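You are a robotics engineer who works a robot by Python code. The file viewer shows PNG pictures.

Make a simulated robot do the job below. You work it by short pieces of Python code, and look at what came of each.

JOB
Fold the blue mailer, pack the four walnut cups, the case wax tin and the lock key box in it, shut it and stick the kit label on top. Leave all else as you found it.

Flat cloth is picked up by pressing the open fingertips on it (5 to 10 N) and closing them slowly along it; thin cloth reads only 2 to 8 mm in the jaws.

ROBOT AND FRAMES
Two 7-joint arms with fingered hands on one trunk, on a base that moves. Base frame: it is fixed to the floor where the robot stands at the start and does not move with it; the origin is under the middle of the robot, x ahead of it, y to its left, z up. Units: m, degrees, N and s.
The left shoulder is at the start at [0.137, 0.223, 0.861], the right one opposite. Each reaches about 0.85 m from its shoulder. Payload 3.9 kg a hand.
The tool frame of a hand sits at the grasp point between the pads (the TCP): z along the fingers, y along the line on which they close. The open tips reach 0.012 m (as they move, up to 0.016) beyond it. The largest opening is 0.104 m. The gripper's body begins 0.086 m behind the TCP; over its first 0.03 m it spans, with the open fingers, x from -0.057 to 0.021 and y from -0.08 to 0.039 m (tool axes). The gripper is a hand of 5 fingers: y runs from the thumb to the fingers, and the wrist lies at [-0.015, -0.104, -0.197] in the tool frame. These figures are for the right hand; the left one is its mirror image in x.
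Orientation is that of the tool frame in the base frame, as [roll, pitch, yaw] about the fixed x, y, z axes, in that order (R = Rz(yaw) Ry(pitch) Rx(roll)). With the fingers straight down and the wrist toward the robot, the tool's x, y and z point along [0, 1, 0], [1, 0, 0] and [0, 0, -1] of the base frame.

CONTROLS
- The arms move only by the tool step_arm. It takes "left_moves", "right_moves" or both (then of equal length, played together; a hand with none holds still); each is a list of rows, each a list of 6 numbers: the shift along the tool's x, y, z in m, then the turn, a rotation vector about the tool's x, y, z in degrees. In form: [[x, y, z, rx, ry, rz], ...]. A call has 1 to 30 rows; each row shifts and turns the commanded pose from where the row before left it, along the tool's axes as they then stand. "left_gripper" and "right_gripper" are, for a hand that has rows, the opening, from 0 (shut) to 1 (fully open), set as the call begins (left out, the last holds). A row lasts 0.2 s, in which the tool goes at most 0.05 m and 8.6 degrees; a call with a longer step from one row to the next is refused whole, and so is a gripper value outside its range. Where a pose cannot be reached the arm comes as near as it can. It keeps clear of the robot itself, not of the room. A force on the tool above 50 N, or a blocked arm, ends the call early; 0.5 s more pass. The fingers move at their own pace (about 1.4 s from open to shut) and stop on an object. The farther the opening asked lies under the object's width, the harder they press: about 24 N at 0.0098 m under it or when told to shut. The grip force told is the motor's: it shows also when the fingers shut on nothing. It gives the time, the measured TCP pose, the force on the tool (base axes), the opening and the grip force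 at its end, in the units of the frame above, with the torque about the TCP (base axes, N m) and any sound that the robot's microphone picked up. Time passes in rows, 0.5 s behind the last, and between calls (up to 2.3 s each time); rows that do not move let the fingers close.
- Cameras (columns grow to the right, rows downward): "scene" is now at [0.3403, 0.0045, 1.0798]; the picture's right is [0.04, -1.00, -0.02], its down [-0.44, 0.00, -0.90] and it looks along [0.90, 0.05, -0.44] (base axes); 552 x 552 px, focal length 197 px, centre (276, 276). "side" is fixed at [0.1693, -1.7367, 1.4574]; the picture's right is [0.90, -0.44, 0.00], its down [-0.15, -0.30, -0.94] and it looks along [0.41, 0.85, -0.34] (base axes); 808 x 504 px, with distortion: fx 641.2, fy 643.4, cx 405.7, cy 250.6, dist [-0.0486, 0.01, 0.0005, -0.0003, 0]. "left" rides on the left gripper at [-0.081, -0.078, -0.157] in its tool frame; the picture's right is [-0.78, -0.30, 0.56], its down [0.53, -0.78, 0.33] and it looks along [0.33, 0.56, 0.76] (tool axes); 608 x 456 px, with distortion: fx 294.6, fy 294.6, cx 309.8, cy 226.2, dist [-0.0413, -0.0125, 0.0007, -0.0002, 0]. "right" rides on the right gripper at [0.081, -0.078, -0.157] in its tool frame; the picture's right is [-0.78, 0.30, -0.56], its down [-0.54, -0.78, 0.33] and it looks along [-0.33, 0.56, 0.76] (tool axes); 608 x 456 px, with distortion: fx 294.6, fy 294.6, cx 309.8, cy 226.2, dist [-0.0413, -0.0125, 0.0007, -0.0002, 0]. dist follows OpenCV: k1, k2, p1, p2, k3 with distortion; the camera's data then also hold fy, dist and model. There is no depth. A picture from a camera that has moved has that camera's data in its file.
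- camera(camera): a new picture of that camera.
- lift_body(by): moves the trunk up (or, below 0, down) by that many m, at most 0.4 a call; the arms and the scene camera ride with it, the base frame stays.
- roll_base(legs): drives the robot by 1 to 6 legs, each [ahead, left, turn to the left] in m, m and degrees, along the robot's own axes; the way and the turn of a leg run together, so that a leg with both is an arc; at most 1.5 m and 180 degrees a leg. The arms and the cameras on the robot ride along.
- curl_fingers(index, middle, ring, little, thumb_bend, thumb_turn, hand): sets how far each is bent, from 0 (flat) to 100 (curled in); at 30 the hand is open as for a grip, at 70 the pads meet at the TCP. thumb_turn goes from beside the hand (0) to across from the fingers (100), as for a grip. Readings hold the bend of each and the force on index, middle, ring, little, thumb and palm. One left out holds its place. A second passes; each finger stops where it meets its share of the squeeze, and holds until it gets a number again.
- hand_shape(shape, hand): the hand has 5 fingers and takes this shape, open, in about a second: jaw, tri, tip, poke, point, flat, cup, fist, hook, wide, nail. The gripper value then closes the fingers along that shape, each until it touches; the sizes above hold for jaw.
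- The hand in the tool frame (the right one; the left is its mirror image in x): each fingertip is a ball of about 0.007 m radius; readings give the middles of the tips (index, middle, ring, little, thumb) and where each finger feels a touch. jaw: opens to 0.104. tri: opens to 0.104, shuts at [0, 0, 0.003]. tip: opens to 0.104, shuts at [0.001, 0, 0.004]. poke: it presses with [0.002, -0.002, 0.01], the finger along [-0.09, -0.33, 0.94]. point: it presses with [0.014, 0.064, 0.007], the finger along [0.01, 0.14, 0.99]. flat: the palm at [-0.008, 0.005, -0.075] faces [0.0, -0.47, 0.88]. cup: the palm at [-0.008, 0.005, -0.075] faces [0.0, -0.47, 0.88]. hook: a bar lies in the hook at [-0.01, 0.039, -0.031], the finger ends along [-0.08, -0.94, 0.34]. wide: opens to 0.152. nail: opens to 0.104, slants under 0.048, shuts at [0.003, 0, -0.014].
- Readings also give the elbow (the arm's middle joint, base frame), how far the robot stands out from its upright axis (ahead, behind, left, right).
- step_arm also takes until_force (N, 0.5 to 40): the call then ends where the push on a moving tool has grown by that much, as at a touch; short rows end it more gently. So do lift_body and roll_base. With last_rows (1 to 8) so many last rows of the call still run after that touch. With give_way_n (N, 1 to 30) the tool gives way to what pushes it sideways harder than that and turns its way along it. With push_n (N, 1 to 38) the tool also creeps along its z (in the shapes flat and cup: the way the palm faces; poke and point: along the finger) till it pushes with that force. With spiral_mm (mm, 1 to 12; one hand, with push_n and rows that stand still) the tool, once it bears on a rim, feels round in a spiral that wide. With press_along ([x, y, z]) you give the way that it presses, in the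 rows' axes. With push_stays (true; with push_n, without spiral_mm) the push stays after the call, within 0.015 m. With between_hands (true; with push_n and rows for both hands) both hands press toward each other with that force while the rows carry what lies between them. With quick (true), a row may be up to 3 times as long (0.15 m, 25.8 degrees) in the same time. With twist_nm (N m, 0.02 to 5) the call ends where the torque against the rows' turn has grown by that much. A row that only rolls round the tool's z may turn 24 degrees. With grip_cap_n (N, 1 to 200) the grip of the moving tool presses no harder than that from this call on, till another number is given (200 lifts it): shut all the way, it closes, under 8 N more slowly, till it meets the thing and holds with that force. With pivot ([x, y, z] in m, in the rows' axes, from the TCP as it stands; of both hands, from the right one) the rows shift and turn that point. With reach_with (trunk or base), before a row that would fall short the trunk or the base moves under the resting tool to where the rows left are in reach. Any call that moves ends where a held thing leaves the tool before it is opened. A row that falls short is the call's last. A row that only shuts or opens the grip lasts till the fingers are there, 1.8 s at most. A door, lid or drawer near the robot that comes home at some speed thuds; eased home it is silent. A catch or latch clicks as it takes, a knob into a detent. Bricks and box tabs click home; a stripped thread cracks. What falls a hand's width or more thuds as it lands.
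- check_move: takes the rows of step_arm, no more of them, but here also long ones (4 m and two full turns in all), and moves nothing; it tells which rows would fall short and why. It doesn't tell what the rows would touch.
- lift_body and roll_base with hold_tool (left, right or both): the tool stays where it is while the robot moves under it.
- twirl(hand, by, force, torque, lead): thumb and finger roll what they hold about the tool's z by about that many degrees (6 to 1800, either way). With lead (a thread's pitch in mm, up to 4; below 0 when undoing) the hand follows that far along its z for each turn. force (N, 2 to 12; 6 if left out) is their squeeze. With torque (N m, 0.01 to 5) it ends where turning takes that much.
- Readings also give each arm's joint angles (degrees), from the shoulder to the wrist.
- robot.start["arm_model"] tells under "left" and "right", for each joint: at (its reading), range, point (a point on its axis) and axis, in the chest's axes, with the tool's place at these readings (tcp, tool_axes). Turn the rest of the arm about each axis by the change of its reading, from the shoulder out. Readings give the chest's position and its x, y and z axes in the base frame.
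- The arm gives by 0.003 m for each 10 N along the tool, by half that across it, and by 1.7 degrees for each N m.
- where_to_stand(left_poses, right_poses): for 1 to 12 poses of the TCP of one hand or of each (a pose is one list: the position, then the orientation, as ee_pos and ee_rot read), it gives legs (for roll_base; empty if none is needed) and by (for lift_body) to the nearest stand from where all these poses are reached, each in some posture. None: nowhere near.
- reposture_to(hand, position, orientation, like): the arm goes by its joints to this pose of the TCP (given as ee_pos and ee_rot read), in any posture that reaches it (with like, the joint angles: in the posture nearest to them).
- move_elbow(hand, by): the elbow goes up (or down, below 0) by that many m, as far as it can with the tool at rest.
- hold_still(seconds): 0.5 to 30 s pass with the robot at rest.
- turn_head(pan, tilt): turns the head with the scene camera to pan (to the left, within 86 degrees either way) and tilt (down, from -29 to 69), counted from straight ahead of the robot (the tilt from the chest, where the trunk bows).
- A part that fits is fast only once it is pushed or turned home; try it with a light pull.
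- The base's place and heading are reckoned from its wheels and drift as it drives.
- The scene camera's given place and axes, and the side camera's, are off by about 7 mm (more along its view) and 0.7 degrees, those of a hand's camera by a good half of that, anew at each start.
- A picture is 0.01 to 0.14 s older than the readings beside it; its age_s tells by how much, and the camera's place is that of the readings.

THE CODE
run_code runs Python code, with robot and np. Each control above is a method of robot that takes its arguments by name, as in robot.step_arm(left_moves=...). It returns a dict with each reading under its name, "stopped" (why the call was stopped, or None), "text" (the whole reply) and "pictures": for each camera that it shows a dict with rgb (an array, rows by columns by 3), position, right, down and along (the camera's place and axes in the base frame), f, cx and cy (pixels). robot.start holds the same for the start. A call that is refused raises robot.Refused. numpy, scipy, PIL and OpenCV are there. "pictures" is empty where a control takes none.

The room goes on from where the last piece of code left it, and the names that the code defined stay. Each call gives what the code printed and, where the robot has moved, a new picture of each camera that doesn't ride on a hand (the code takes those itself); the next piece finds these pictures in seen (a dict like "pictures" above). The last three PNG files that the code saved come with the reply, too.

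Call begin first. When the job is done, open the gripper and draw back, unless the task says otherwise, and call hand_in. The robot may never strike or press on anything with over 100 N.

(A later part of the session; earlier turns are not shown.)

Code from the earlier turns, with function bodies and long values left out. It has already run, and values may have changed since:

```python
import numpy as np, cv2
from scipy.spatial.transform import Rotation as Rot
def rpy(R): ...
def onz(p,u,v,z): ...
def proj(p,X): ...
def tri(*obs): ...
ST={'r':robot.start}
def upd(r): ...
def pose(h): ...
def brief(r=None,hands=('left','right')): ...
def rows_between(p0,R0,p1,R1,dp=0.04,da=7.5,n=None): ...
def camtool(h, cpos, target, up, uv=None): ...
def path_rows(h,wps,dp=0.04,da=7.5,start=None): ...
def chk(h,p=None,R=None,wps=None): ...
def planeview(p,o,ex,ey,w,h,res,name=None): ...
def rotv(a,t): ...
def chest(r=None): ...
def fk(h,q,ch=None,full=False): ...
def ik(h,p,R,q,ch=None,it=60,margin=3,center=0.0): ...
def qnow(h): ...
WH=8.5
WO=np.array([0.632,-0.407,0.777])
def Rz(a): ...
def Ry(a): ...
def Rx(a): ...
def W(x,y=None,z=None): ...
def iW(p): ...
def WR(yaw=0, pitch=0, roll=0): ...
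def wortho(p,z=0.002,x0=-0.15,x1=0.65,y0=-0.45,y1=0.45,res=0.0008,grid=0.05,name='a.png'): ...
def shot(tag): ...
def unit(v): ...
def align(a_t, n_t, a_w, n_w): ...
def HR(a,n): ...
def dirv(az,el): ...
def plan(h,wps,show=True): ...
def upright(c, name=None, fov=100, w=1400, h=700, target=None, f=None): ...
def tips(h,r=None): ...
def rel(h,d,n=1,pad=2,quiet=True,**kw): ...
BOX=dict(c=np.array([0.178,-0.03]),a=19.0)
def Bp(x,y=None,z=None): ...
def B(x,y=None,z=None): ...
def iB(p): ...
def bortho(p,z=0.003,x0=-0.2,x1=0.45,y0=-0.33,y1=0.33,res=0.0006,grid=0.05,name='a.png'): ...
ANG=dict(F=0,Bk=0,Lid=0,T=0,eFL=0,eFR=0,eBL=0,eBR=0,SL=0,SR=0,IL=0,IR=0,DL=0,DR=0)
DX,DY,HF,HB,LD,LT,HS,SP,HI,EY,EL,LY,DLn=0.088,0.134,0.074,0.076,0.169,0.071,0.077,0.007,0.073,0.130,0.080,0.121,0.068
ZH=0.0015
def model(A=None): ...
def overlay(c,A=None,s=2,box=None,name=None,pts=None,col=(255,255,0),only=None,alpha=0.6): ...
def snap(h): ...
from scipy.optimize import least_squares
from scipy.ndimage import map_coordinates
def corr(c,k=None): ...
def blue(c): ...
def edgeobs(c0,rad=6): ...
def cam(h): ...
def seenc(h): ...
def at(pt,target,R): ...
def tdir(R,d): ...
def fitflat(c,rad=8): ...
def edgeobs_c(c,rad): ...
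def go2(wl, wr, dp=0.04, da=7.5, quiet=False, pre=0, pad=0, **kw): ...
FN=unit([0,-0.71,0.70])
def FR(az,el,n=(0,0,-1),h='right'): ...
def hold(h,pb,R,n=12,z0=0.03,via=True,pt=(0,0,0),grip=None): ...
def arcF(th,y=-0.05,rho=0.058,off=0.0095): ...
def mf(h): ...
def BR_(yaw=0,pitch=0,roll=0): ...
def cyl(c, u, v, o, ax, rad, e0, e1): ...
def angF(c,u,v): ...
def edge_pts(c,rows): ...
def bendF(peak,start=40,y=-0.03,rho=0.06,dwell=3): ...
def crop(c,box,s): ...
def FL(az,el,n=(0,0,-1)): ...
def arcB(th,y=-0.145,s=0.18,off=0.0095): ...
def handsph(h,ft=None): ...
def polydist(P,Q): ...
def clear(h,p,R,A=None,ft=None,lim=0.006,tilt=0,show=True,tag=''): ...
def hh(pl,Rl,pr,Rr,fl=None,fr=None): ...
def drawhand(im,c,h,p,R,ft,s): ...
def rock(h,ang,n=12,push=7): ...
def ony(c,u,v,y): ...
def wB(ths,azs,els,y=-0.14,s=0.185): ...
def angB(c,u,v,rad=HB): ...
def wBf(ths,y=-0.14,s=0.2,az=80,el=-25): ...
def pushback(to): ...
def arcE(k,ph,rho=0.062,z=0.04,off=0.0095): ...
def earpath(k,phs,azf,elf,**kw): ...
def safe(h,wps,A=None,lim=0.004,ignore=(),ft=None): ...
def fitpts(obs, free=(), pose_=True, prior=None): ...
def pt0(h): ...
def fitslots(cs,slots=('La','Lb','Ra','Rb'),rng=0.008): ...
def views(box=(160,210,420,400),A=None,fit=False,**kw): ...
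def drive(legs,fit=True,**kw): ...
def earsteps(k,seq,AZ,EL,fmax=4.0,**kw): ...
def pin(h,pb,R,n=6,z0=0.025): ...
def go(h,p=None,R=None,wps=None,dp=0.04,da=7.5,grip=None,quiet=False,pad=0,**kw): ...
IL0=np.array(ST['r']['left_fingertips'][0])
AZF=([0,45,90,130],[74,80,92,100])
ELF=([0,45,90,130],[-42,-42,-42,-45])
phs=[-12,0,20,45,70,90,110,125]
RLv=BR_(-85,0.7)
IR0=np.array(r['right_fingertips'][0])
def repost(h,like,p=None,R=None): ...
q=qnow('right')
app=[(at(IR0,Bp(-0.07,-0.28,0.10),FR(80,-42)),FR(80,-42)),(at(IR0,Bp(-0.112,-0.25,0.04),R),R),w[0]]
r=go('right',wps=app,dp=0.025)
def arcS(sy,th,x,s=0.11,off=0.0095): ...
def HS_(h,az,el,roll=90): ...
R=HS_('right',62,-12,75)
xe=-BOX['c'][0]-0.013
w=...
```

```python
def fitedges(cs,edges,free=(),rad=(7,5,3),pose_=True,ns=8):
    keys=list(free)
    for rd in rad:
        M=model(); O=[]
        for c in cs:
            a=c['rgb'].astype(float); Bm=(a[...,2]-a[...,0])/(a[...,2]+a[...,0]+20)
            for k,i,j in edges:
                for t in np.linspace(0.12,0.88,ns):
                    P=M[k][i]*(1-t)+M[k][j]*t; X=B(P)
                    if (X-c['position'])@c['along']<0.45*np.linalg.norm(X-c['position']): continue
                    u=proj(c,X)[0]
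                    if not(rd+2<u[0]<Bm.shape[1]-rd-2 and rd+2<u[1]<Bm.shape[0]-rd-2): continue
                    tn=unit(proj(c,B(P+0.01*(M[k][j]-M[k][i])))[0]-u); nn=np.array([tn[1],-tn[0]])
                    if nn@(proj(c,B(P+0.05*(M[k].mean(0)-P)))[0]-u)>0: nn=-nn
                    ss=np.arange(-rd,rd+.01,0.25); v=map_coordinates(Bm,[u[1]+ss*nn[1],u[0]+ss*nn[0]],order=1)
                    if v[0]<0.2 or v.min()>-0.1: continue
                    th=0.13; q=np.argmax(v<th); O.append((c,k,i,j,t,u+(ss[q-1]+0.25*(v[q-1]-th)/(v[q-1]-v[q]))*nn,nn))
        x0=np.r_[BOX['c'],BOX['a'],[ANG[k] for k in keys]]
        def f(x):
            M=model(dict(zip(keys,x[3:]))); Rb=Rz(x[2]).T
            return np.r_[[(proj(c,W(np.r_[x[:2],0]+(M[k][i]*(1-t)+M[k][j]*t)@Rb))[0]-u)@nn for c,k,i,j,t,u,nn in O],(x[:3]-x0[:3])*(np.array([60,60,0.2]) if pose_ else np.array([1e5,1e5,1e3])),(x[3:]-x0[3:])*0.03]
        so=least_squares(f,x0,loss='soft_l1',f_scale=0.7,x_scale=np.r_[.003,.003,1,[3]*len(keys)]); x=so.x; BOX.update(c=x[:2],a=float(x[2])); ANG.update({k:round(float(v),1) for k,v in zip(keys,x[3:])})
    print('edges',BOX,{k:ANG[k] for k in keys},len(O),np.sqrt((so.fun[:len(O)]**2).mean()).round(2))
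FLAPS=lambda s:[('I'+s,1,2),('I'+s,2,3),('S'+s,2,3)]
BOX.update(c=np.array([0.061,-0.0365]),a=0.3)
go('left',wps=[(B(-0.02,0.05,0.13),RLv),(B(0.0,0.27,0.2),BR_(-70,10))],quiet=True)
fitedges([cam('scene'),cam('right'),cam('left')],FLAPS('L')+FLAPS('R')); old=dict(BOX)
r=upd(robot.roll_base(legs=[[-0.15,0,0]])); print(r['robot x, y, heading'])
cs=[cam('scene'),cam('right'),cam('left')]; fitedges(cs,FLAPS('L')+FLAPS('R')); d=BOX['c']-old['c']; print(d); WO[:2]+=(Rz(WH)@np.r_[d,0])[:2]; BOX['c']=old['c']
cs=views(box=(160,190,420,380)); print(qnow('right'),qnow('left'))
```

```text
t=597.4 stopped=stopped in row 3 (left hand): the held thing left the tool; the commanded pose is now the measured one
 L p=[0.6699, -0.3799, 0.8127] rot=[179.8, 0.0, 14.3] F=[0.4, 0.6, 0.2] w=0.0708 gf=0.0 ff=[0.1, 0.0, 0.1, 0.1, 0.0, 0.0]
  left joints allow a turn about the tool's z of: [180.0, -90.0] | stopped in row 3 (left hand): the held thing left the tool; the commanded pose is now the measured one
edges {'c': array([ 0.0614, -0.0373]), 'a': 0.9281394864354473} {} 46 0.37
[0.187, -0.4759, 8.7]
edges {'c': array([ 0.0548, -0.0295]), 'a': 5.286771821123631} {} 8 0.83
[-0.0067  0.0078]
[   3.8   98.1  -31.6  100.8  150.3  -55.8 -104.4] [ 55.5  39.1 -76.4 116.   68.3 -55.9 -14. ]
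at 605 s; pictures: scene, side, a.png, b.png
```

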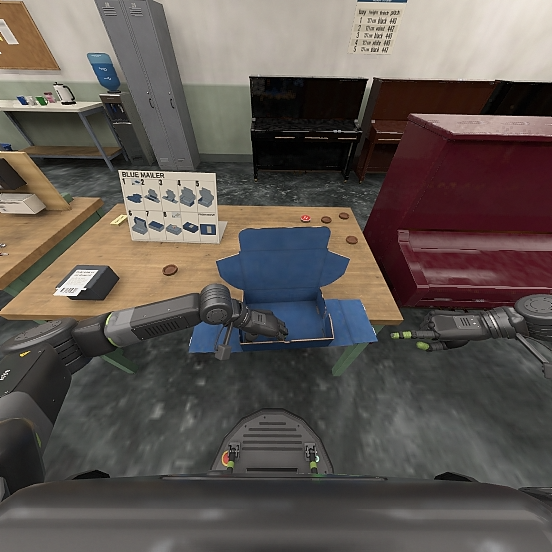

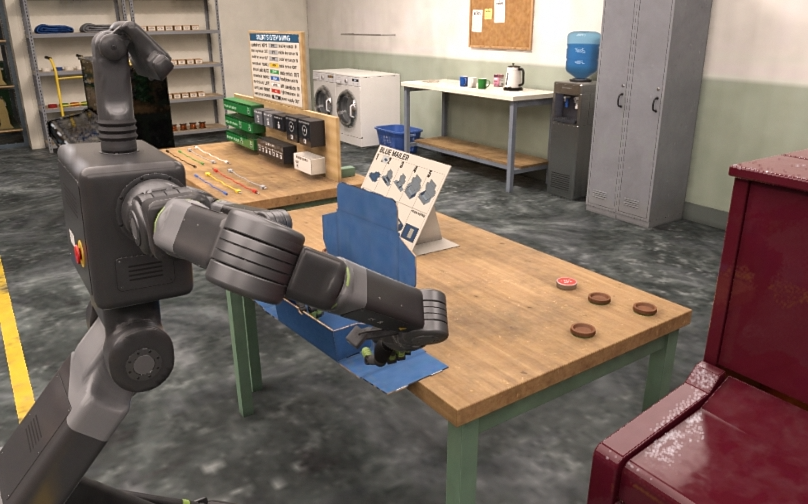

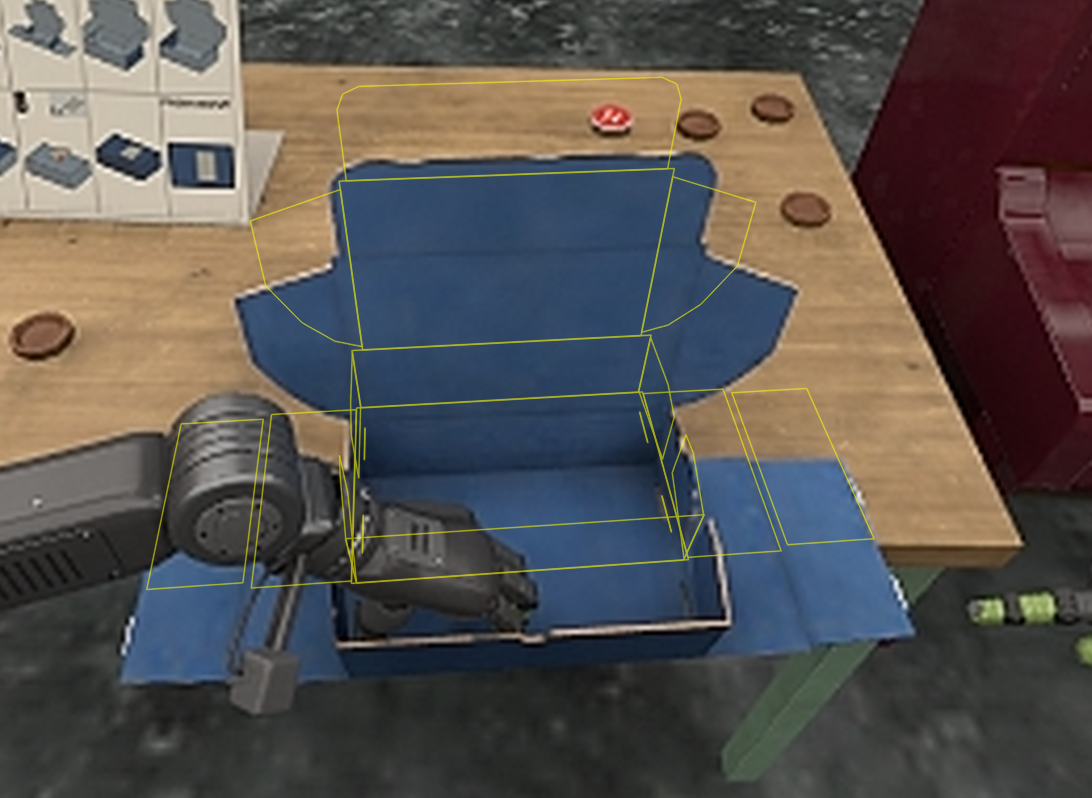

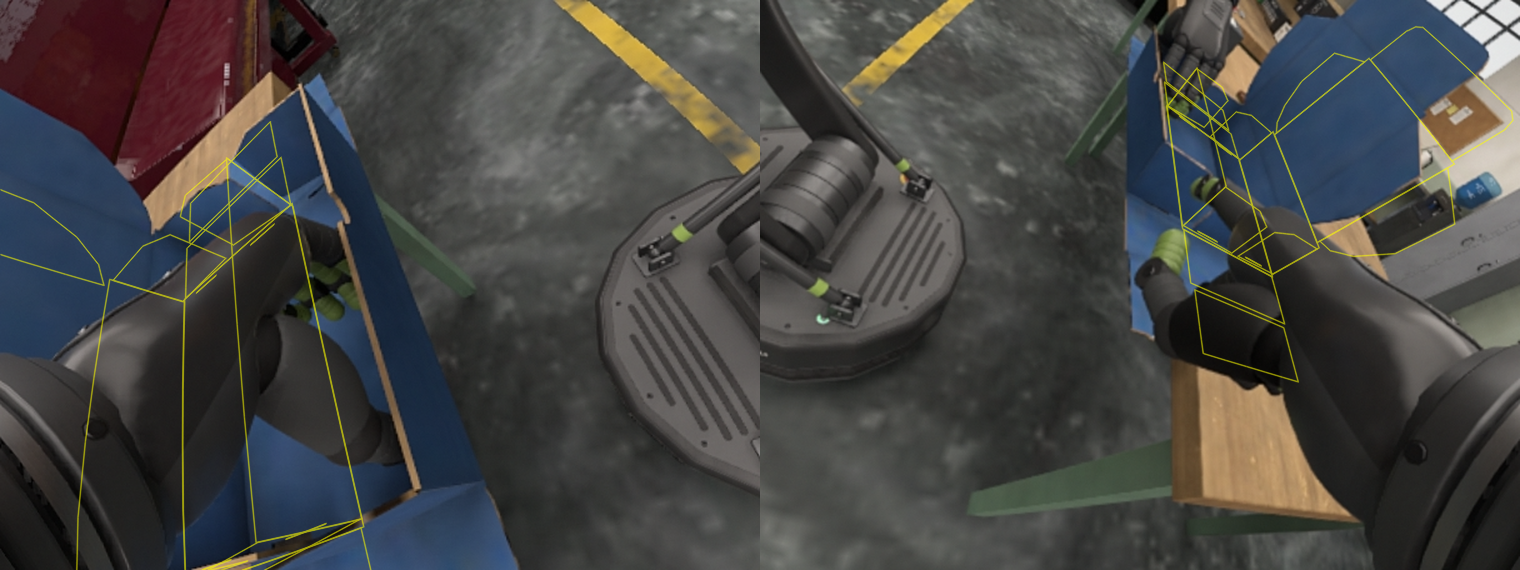

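```python
WO[:2]-=(Rz(WH)@np.r_[d,0])[:2]; WO[:2]+=(Rz(WH)@[0.0033,0,0])[:2]
class Stop(Exception): pass
def go(h,p=None,R=None,wps=None,dp=0.04,da=7.5,grip=None,quiet=False,pad=0,held=False,**kw):
    wps=wps or [(p,R)]
    rows=path_rows(h,wps,dp,da)+[[0.0]*6]*pad
    for i in range(0,len(rows),30):
        a={h+'_moves':rows[i:i+30]}
        if grip is not None and i==0: a[h+'_gripper']=float(grip)
        r=upd(robot.step_arm(**a,**kw))
        if r['stopped'] or 'out of reach' in r['text']: break
    soft=r['stopped'] and ('as much as was asked' in r['stopped'])
    bad=(r['stopped'] and not soft) or 'out of reach' in r['text']
    if not quiet or bad: brief(r,(h,))
    if bad: raise Stop(r['stopped'] or 'out of reach')
    return r
def release(h,dz=0.025,d=(0,0)):
    p,R=pose(h); tgt=p+Rz(WH)@[d[0],d[1],dz]
    for k in range(3):
        try: go(h,tgt,R,dp=0.01,quiet=True); return
        except Stop as e:
            if 'left the tool' not in str(e): raise
s=cs[0]
BOX.update(c=np.array([-0.02,-0.035]),a=4.0)
fitpts([(s,160+122/4.2,190+683/4.2,'IL',1),(s,160+913/4.2,190+632/4.2,'IR',1),(s,160+842/4.2,190+460/4.2,'IR',2)])
fitedges(cs,FLAPS('L')+FLAPS('R'))
cs=views(box=(160,190,420,380)); print(iB(pose('left')[0]),tips('left').round(3).tolist(),ST['r']['left_finger forces'])
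```

```text
{'c': array([-0.0266, -0.037 ]), 'a': 4.301169548782463} {} res [ 0.3 -0.1  0.3  0.6 -0.8 -0.4]
edges {'c': array([-0.0211, -0.0357]), 'a': 2.9125458342869273} {} 27 0.32
[-0.0834  0.0611  0.0333] [[-0.109, -0.02, 0.03], [-0.092, -0.019, 0.03], [-0.076, -0.018, 0.034], [-0.061, -0.018, 0.046], [-0.112, 0.064, 0.03]] [0.4, 0.0, 0.1, 0.0, 0.1, 0.0]
at 605 s; pictures: a.png, b.png
```

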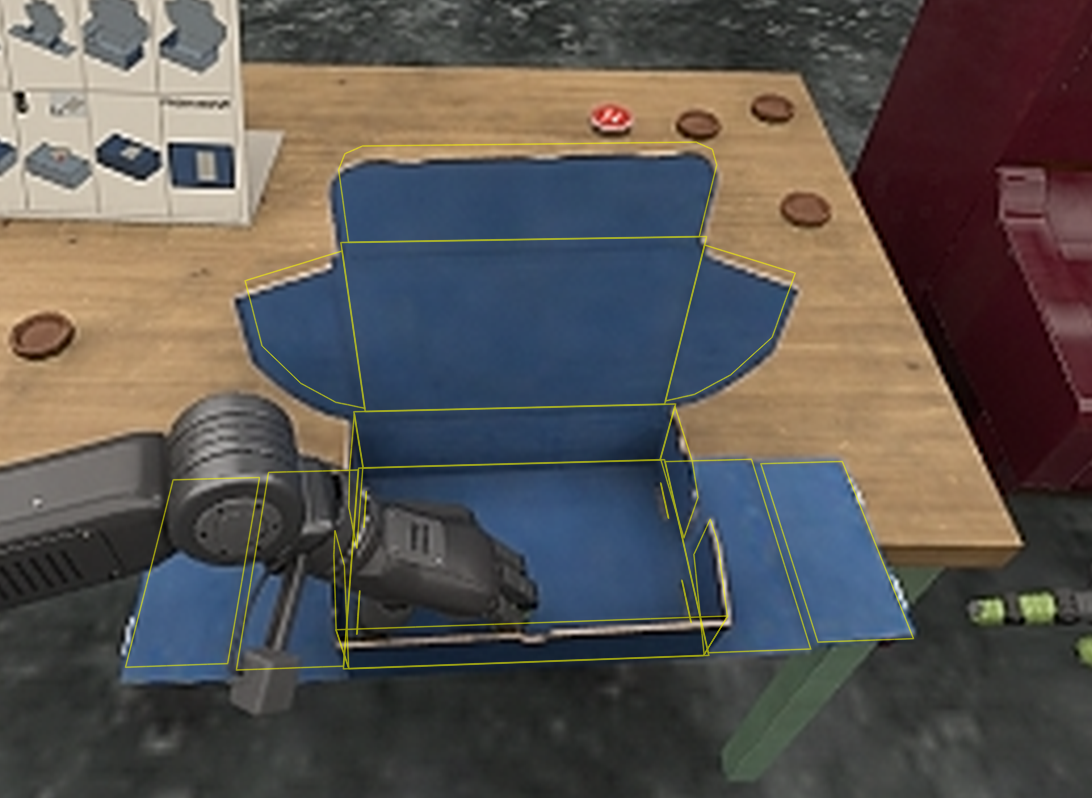

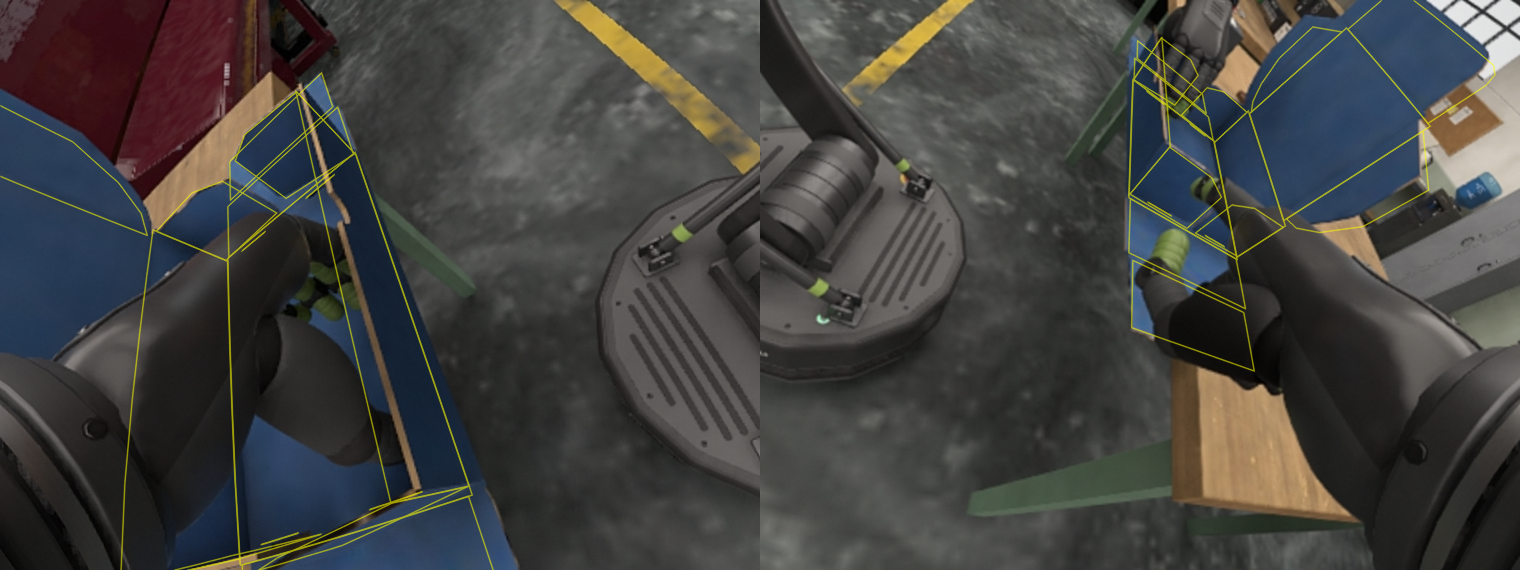

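```python
BOX.update(c=np.array([-0.026,-0.035]),a=4.0)
R=WR(-40,0); C,rr,nm=handsph('left'); P=(C@R.T)@Rz(WH)+[0,0,0.025]; lo=P[:,2]<0.085; i=np.argmax(np.where(lo,P[:,0]+rr,-9)); print('lead',nm[i],P[i],P[i,0]+rr[i],'upper',(P[:,0]+rr)[~lo].max())
lead=P[i,0]+rr[i]; yy=-0.035+0.012-P[i,1]
w=[(W(-0.07,0.015,0.03),BR_(-80,0)),(W(-0.04,yy,0.025),R)]
print(safe('left',w,dict(F=80),ignore=('F-',)))
go('left',wps=w,dp=0.015,da=5,pad=1)
go('left',W(0.058+0.0865-lead,yy,0.025),R,dp=0.006,pad=2)
BOX.update(c=np.array([0.056,-0.035]),a=1.0)
cs=views(box=(160,190,420,380))
```

```text
lead littletip [0.0607 0.0045 0.0378] 0.06815373237069672 upper 0.060242875694595514
True
t=608.0 stopped=None
 L p=[0.5978, -0.4414, 0.8035] rot=[-179.8, 0.2, 58.6] F=[-1.2, -0.2, 0.3] w=0.0674 gf=0.0 ff=[0.1, 0.0, 0.0, 0.0, 0.1, 0.0]
  left joints allow a turn about the tool's z of: [200.0, -70.0]
t=613.0 stopped=None
 L p=[0.7121, -0.421, 0.8062] rot=[179.9, -0.1, 58.4] F=[0.9, -0.5, 0.8] w=0.0674 gf=0.1 ff=[0.0, 0.0, 0.0, 0.0, 0.0, 0.0]
  left joints allow a turn about the tool's z of: [90.0, -120.0]
at 613 s; pictures: scene, side, a.png, b.png
```

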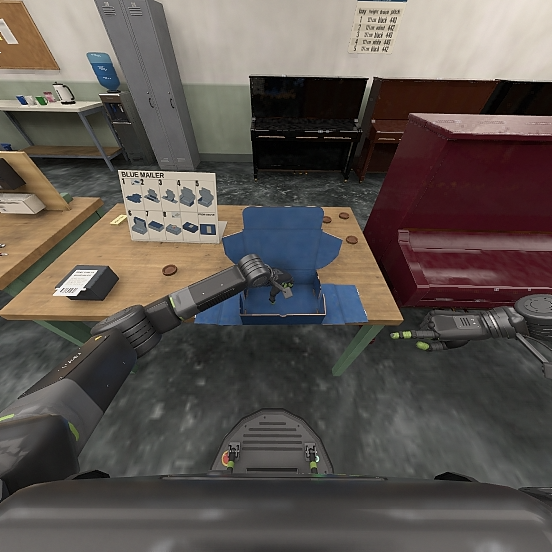

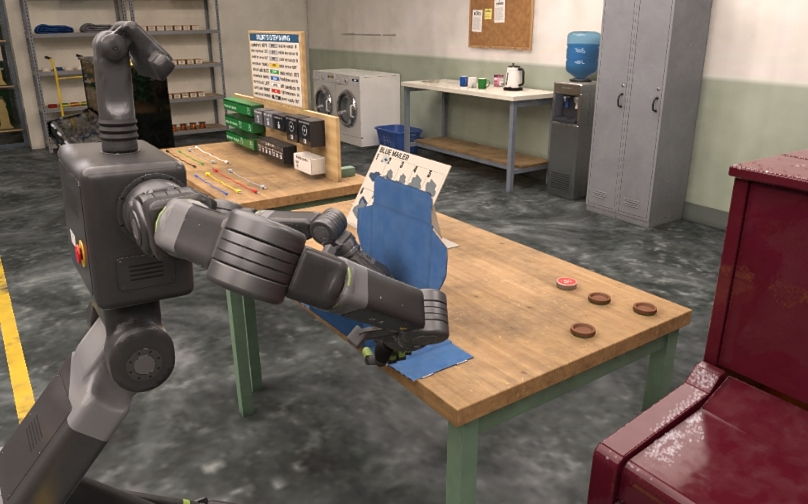

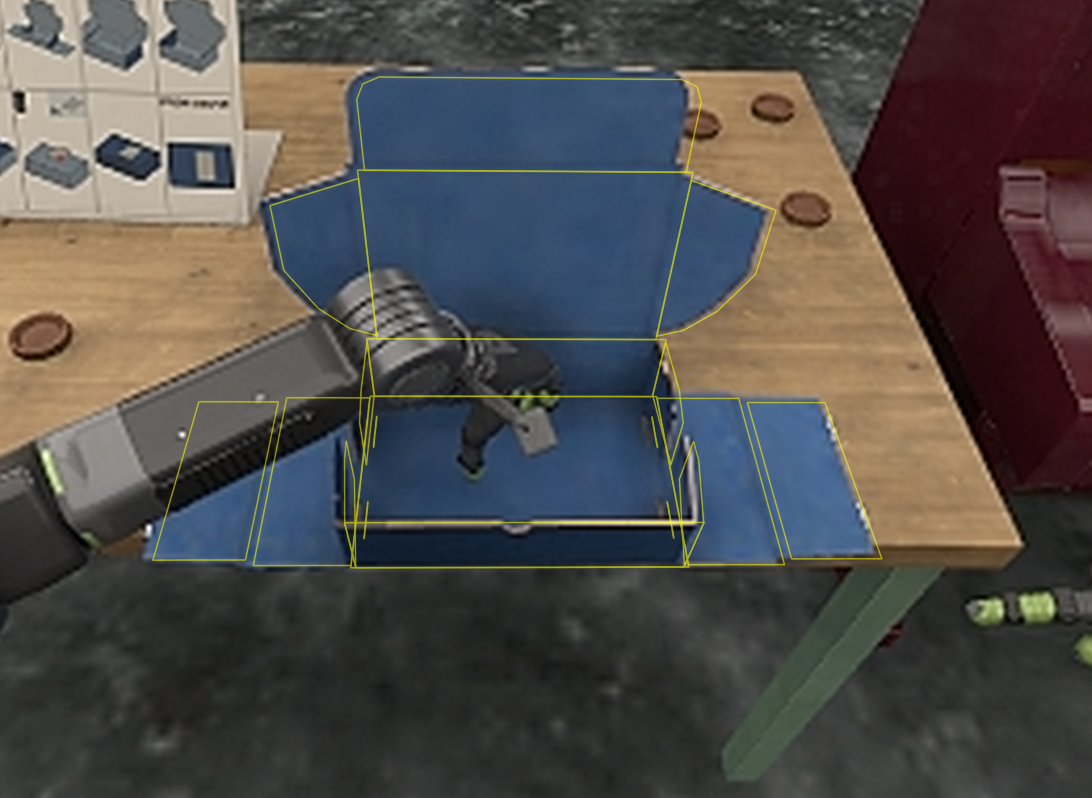

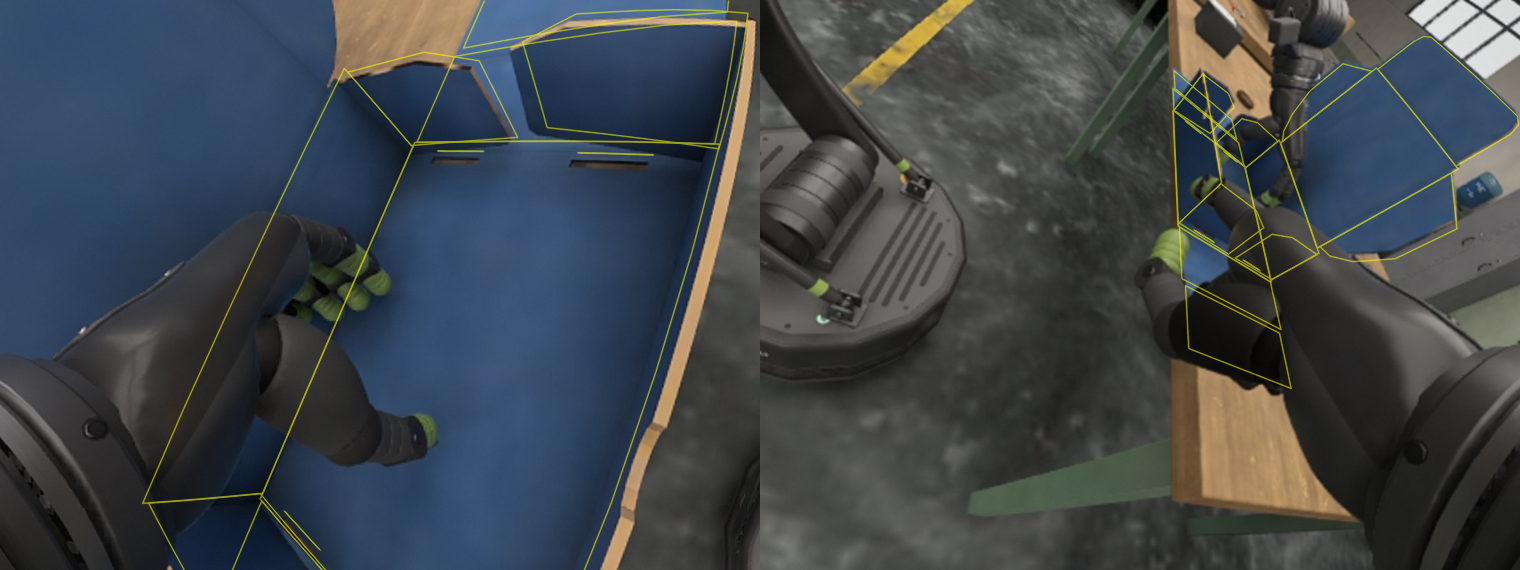

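```python
go('left',B(-0.01,0.04,0.035),BR_(-65,0),quiet=True)
BOX.update(c=np.array([0.058,-0.029]),a=1.3); ANG.update(F=83,Bk=88,Lid=-2)
fitslots([cam('left'),cam('scene')],rng=0.004)
R=FR(30,-60)
w=[(at(IR0,Bp(0.0,-0.30,0.14),FR(50,-45)),FR(50,-45)),(at(IR0,Bp(0.102,-0.262,0.07),R),R),(at(IR0,Bp(0.102,-0.262,0.02),R),R)]
plan('right',w)
if safe('right',w):
    go('right',wps=w); print(qnow('right'))
    r=rel('right',(0,0,-0.02),n=10,pad=0,until_force=2.5); t=tips('right')[0]; print(t,r['stopped'])
    xt=Bp(0.088,-0.262,0)[0]-0.016
    go('right',at(IR0,(xt,t[1],t[2]),R),R,dp=0.004,push_n=2,press_along=tdir(R,(0,0,-1)))
    release('right',0.05,(0.008,0))
    BOX.update(c=BOX['c']-[0.006,0],a=BOX['a']-2.2)
    fitslots([cam('left'),cam('scene')],rng=0.005); cs=views(box=(160,190,420,380))
```

```text
slots {'c': array([ 0.0572, -0.0302]), 'a': 1.2520630571096678} 1967
 q [ 31.  69. -24.  92.  95. -67. -43.] err 0.000 elbow [-0.351 -0.531  0.282] wrist [-0.052 -0.497  0.311]
 q [ 51.  48. -41.  81.  64. -78. -10.] err 0.000 elbow [-0.245 -0.462  0.243] wrist [ 0.044 -0.382  0.288]
 q [ 48.  47. -42.  78.  62. -72. -12.] err 0.000 elbow [-0.25  -0.455  0.226] wrist [ 0.044 -0.382  0.238]
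t=617.7 stopped=None
 R p=[0.7656, -0.7391, 0.8045] rot=[-165.5, 1.4, 127.6] F=[-0.2, -0.7, 0.7] w=0.0472 gf=0.0 ff=[0.0, 0.0, 0.0, 0.0, 0.0, 0.0]
  right joints allow a turn about the tool's z of: [150.0, -70.0]
[ 46.4  47.3 -40.9  79.7  62.1 -72.5 -11.9]
[ 0.1633 -0.2893  0.0055] stopped in row 10 (right hand): the force on the tool changed by as much as was asked; the commanded pose now lies on the row's line, as far along as the tool got
t=622.7 stopped=None
 R p=[0.7383, -0.7421, 0.7863] rot=[-165.3, 1.6, 127.7] F=[1.0, 0.4, 1.9] w=0.0477 gf=1.3 ff=[2.8, 0.1, 0.0, 0.0, 0.0, 0.1]
  right joints allow a turn about the tool's z of: [100.0, -80.0]
slots {'c': array([ 0.0523, -0.0251]), 'a': -1.4353422086365994} 1822
at 625 s; pictures: scene, side, a.png, b.png
```

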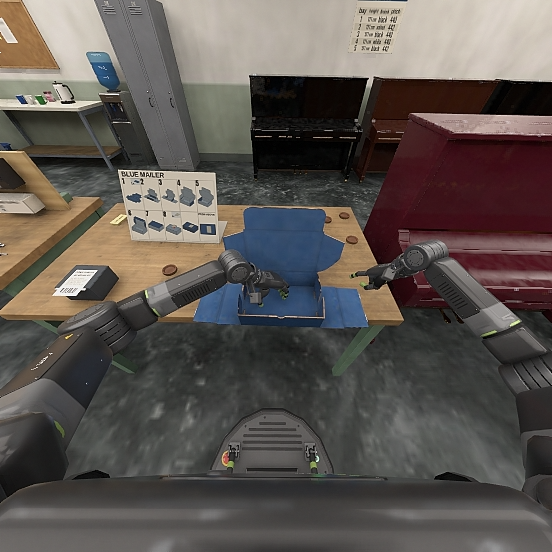

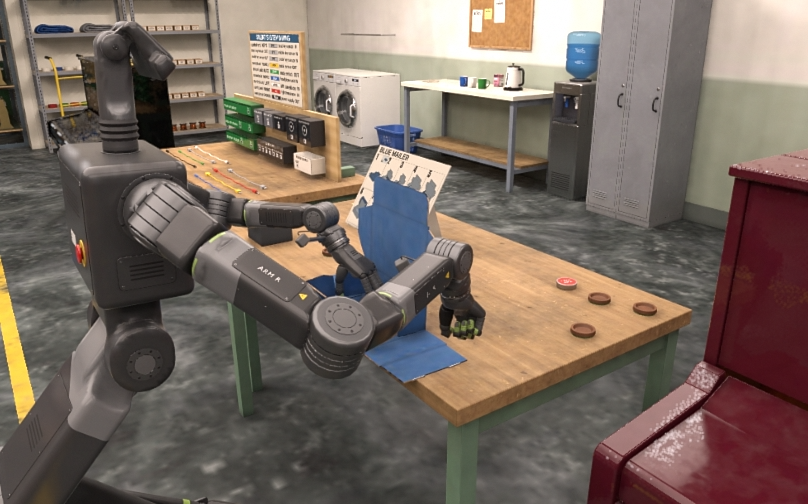

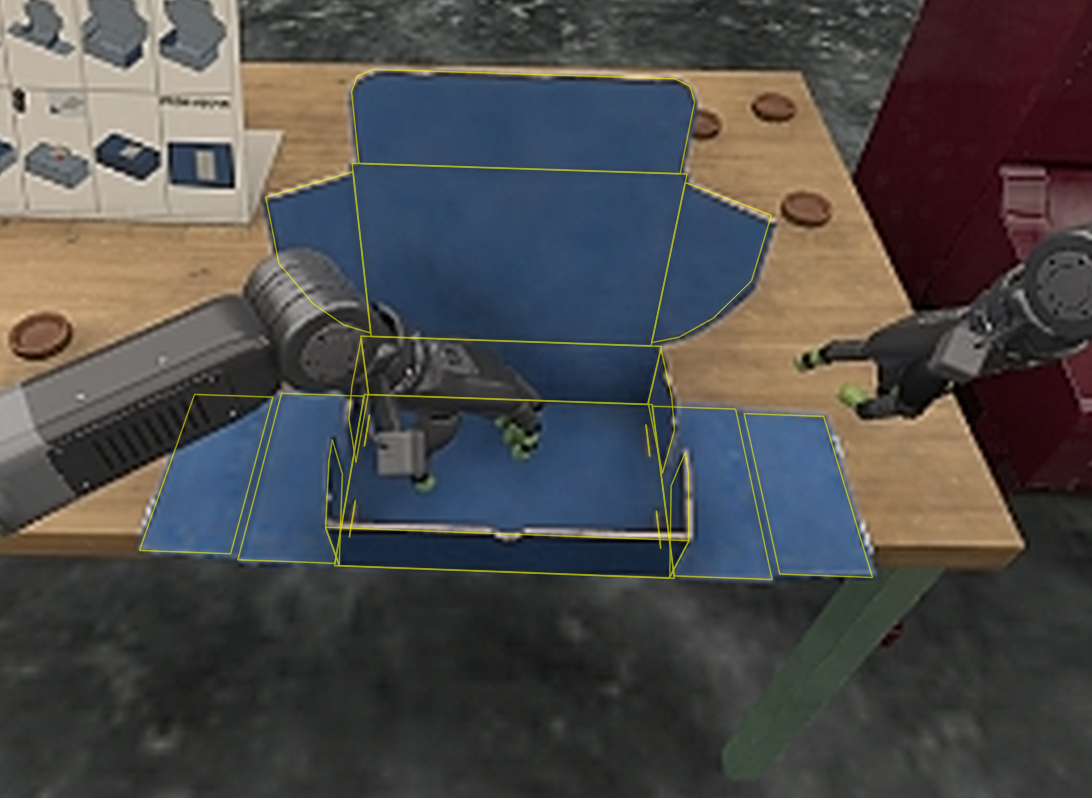

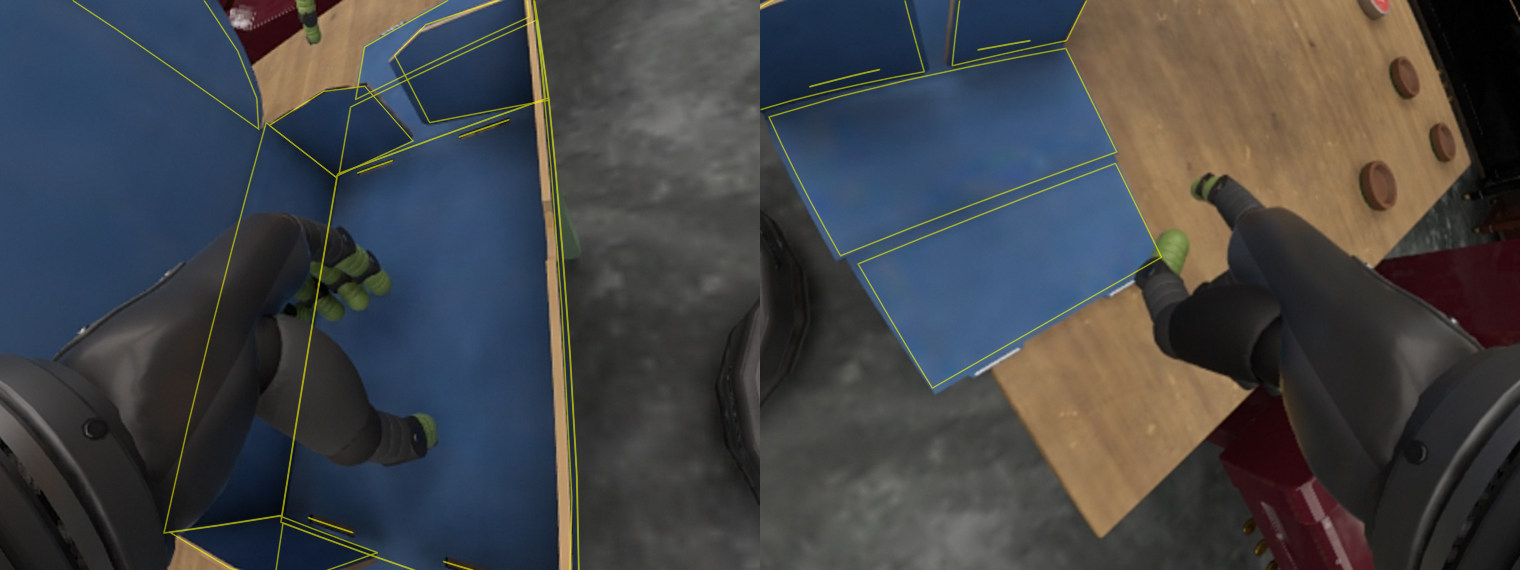

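```python
print(BOX,ANG,WO,WH)
views()
```

```text
{'c': array([ 0.0523, -0.0251]), 'a': -1.4353422086365994} {'F': 83, 'Bk': 88, 'Lid': -2, 'T': 0, 'eFL': 84, 'eFR': 84, 'eBL': 90, 'eBR': 87, 'SL': 0, 'SR': 0, 'IL': 0, 'IR': 0, 'DL': 0, 'DR': 2} [ 0.6328 -0.4075  0.7805] 8.5
at 625 s; pictures: a.png, b.png
```

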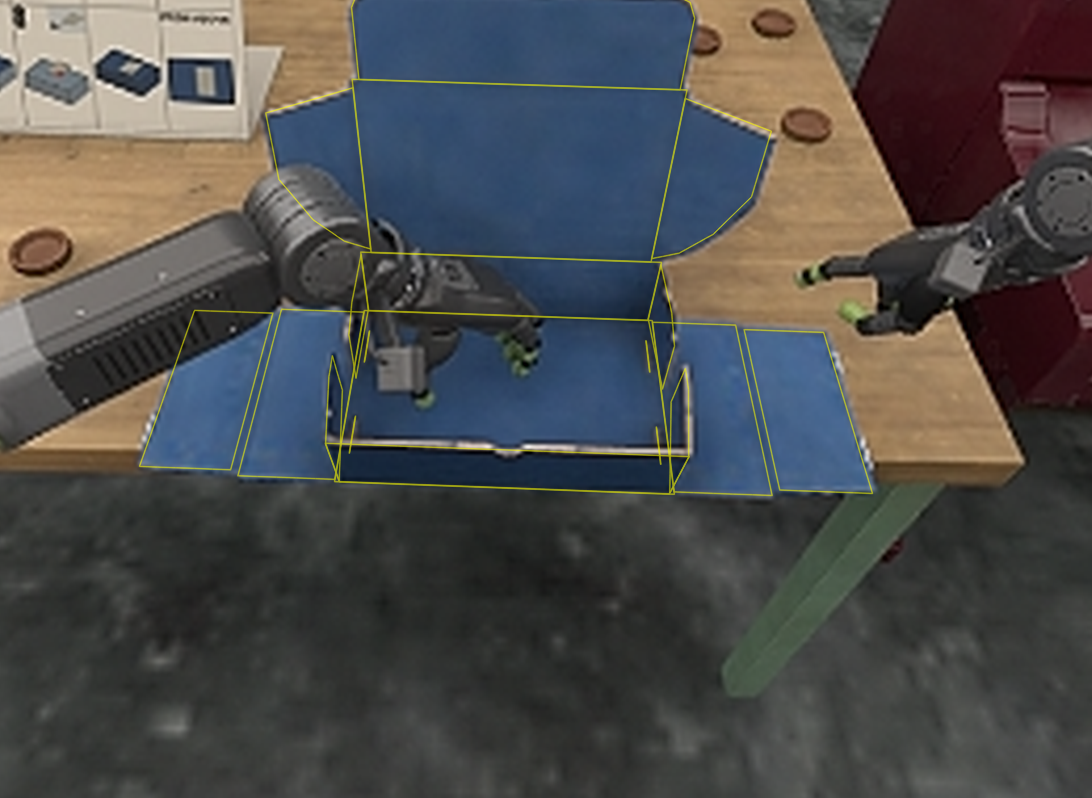

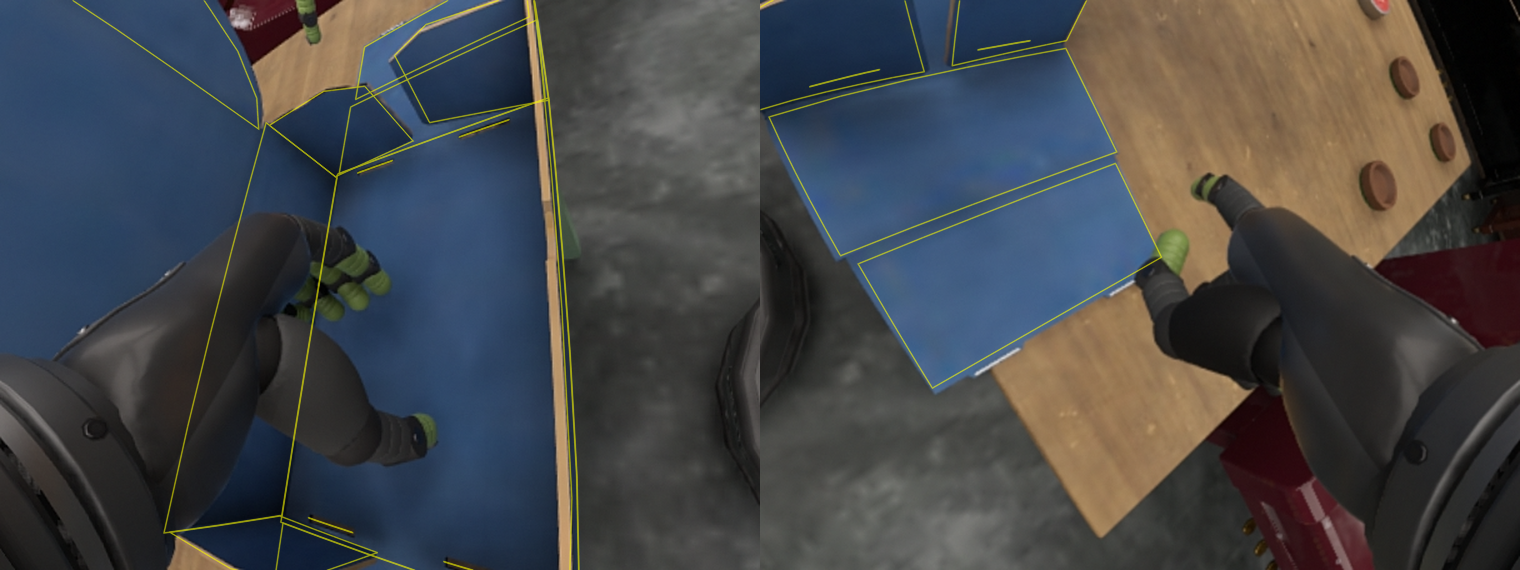

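```python
print(IR0,IL0,ZH,SP)
brief()
print(ST['r']['text'])
```

```text
[ 0.0118  0.0957 -0.0248] [-0.0109  0.0962 -0.0247] 0.0015 0.007
t=624.5 stopped=None
 L p=[0.6774, -0.3964, 0.8137] rot=[-179.9, 0.1, 34.6] F=[-0.2, 1.1, 0.0] w=0.0674 gf=0.0 ff=[0.1, 0.1, 0.0, 0.1, 0.0, 0.0]
 R p=[0.7458, -0.7423, 0.834] rot=[-164.9, 1.6, 127.5] F=[-0.3, -0.7, -0.3] w=0.0469 gf=0.0 ff=[0.0, 0.0, 0.0, 0.1, 0.0, 0.1]
  right joints allow a turn about the tool's z of: [90.0, -90.0]
t: 624.5
left_ee_pos: [0.6774, -0.3964, 0.8137]
left_ee_rot: [-179.9, 0.1, 34.6]
left_wrist_force: [-0.2, 1.1, 0.0]
left_torque: [-0.01, 0.03, 0.0]
left_grip_width: 0.0674
left_finger_force: 0.0
left_shape: jaw
left_bend: [43.0, 44.0, 43.0, 44.0, 45.0, 99.0]
left_finger forces: [0.1, 0.1, 0.0, 0.1, 0.0, 0.0]
left_fingertips: [[-0.0062, 0.0418, 0.0034], [0.0114, 0.0415, 0.0034], [0.0277, 0.042, -0.0002], [0.0424, 0.0436, -0.0128], [-0.0001, -0.043, 0.0034]]
left_joint angles: [59.4, 26.3, -69.5, 89.6, 65.5, -56.8, -8.3]
left_elbow: [0.4171, -0.0862, 1.0048]
right_ee_pos: [0.7458, -0.7423, 0.834]
right_ee_rot: [-164.9, 1.6, 127.5]
right_wrist_force: [-0.3, -0.7, -0.3]
right_torque: [0.03, -0.01, 0.0]
right_grip_width: 0.0469
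right_finger_force: 0.0
right_shape: fingers
right_bend: [0.0, 100.0, 100.0, 100.0, 100.0, 83.0]
right_finger forces: [0.0, 0.0, 0.0, 0.1, 0.0, 0.1]
right_fingertips: [[0.0119, 0.0964, -0.024], [-0.0089, -0.0071, -0.0573], [-0.0245, -0.0098, -0.0632], [-0.0367, -0.0099, -0.0671], [0.0211, 0.0357, -0.035]]
right_joint angles: [45.9, 51.1, -39.2, 87.4, 63.2, -76.7, -7.8]
right_elbow: [0.4447, -0.9129, 1.0168]
right joints allow a turn about the tool's z of: [90.0, -90.0]
trunk travel left (down, up): [-0.28, 0.111]
robot x, y, heading: [0.1871, -0.4758, 8.7]
stands out: [0.602, 0.378, 0.426, 0.548]
chest position: [0.1763, -0.4787, 1.1652]
chest axes: [[0.9877, 0.1492, -0.0476], [-0.1493, 0.9888, 0.0011], [0.0472, 0.006, 0.9989]]
head pan, tilt: [0.0, 45.1]
at 625 s; pictures: none, as the robot has not moved
```

```python
IR0=np.array([0.0119,0.0964,-0.024])
R=HS_('right',62,-12,75)
w1=[(at(IR0,[0.05,-0.30,0.12],FR(40,-45)),FR(40,-45)),(at(IR0,[-0.07,-0.20,0.11],R),R),(at(IR0,arcF(70,-0.06),R),R),(at(IR0,arcF(96,-0.06),R),R),(at(IR0,arcF(70,-0.06),R),R)]
safe('right',w1); plan('right',w1)
xs=-0.013-BOX['c'][0]-0.245*np.sin(np.radians(BOX['a']))
print(xs,arcS(-1,0,xs))
for th in (-10,0,20,45,70,90):
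    p=at(IR0,arcS(-1,th,xs),R); clear('right',p,R,{'SR':max(th,0)},tag=th)
plan('right',w1[:2]+[(at(IR0,arcS(-1,th,xs),R),R) for th in (-10,0,20,45,70,90)])
hold('left',(-0.015,0.06),BR_(-85,0.7),22,via=False)
```

```text
CLOSE [(3, 0.5, ['F-indextip 0', 'F-index 3']), (3, 1.0, ['F-indextip -9', 'F-index -9']), (4, 0.5, ['F-indextip 0', 'F-index 3'])] 3
 q [ 21.  76. -24. 107.  87. -53. -21.] err 0.000 elbow [-0.38  -0.541  0.304] wrist [-0.093 -0.445  0.292]
 q [-25.  74. -11. 114. 159. -37. -39.] err 0.000 elbow [-0.449 -0.54   0.291] wrist [-0.214 -0.422  0.142]
 q [  1.  58. -43. 114. 136. -21. -26.] err 0.000 elbow [-0.414 -0.497  0.198] wrist [-0.21  -0.305  0.085]
 q [  7.  58. -46. 112. 135. -22. -22.] err 0.000 elbow [-0.395 -0.495  0.198] wrist [-0.184 -0.305  0.092]
 q [  1.  58. -43. 114. 136. -21. -26.] err 0.000 elbow [-0.414 -0.497  0.198] wrist [-0.21  -0.304  0.085]
-0.05917036634488169 [-0.013  -0.2676 -0.008 ]
-10 ['table-indextip 5']
0 ['IR-indextip -4', 'IR-index -10', 'table-indextip 5']
20 ['IR-indextip 1', 'IR-index 2']
45 ['IR-indextip 0']
70 ['IR-indextip 1']
90 ['IR-indextip 1']
 q [ 21.  76. -24. 107.  87. -53. -21.] err 0.000 elbow [-0.38  -0.541  0.304] wrist [-0.093 -0.445  0.292]
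 q [-25.  74. -11. 114. 159. -37. -39.] err 0.000 elbow [-0.449 -0.54   0.291] wrist [-0.214 -0.422  0.142]
 q [  3.  53. -29.  73. 147. -61. -42.] err 0.000 elbow [-0.405 -0.482  0.178] wrist [-0.157 -0.487  0.005]
 q [  2.  56. -28.  76. 148. -60. -41.] err 0.000 elbow [-0.41  -0.491  0.19 ] wrist [-0.157 -0.49   0.024]
 q [ -1.  61. -26.  85. 150. -56. -37.] err 0.000 elbow [-0.417 -0.508  0.215] wrist [-0.157 -0.487  0.062]
 q [ -3.  66. -24.  95. 151. -49. -33.] err 0.000 elbow [-0.421 -0.522  0.24 ] wrist [-0.156 -0.464  0.104]
 q [ -2.  68. -25. 104. 149. -41. -27.] err 0.000 elbow [-0.416 -0.526  0.25 ] wrist [-0.155 -0.426  0.133]
 q [  3.  67. -30. 110. 144. -35. -22.] err 0.000 elbow [-0.407 -0.523  0.244] wrist [-0.154 -0.389  0.143]
t=629.0 stopped=None
 L p=[0.6665, -0.3682, 0.7937] rot=[179.5, -0.1, 12.1] F=[-0.4, 1.0, 21.4] w=0.0680 gf=0.0 ff=[1.3, 7.4, 0.0, 0.1, 12.2, 0.1]
  left joints allow a turn about the tool's z of: [120.0, -140.0]
[[0.0356, -0.0082, 0.0102], [0.0528, -0.0065, 0.01], [0.0694, -0.0063, 0.0138], [0.0842, -0.0068, 0.0265], [0.0359, 0.0786, 0.0105]]
at 629 s; pictures: scene, side
```

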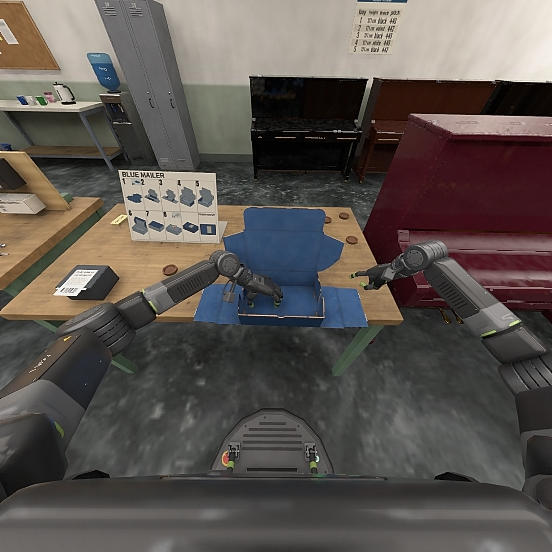

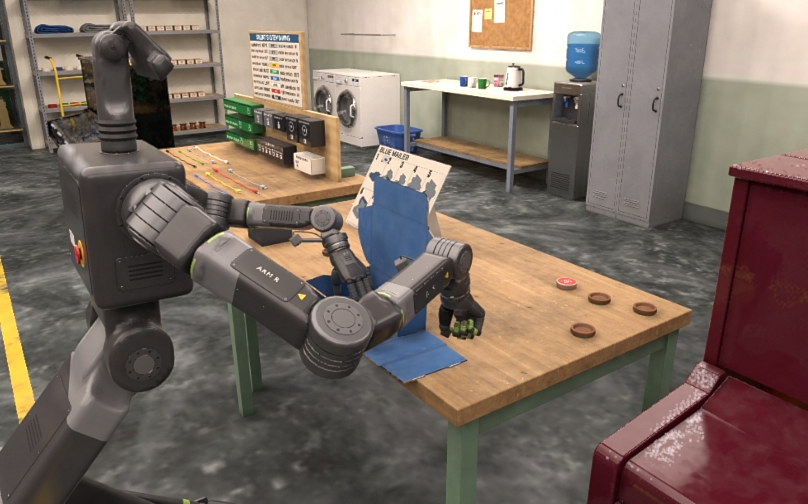

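```python
R=HS_('right',62,-12,75)
w1=[(at(IR0,[0.05,-0.30,0.12],FR(40,-45)),FR(40,-45)),(at(IR0,[-0.07,-0.20,0.11],R),R),(at(IR0,arcF(68,-0.06),R),R)]
t=chk('right',wps=w1+[(at(IR0,arcF(96,-0.06),R),R)])
if 'short' not in t or 'no row' in t.lower():
    go('right',wps=w1)
    print(qnow('right'),tips('right')[0],arcF(68,-0.06))
views()
```

```text
every row is in reach
right fingertips at the last pose, as now bent (base frame): [[0.606, -0.496, 0.841], [0.529, -0.573, 0.831], [0.531, -0.585, 0.818], [0.535, -0.592, 0.808], [0.554, -0.527, 0.853]]
t=633.8 stopped=None
 R p=[0.4857, -0.5232, 0.8111] rot=[177.1, -69.5, 118.1] F=[0.2, -0.3, -0.5] w=0.0469 gf=0.1 ff=[0.0, 0.0, 0.0, 0.0, 0.0, 0.0]
  right joints allow a turn about the tool's z of: [10.0, -170.0]
[ -5.8  52.6 -32.3 113.6 122.1 -27.2 -15.7] [-0.0654 -0.0823  0.0518] [-0.0677 -0.0821  0.0517]
at 634 s; pictures: scene, side, a.png, b.png
```

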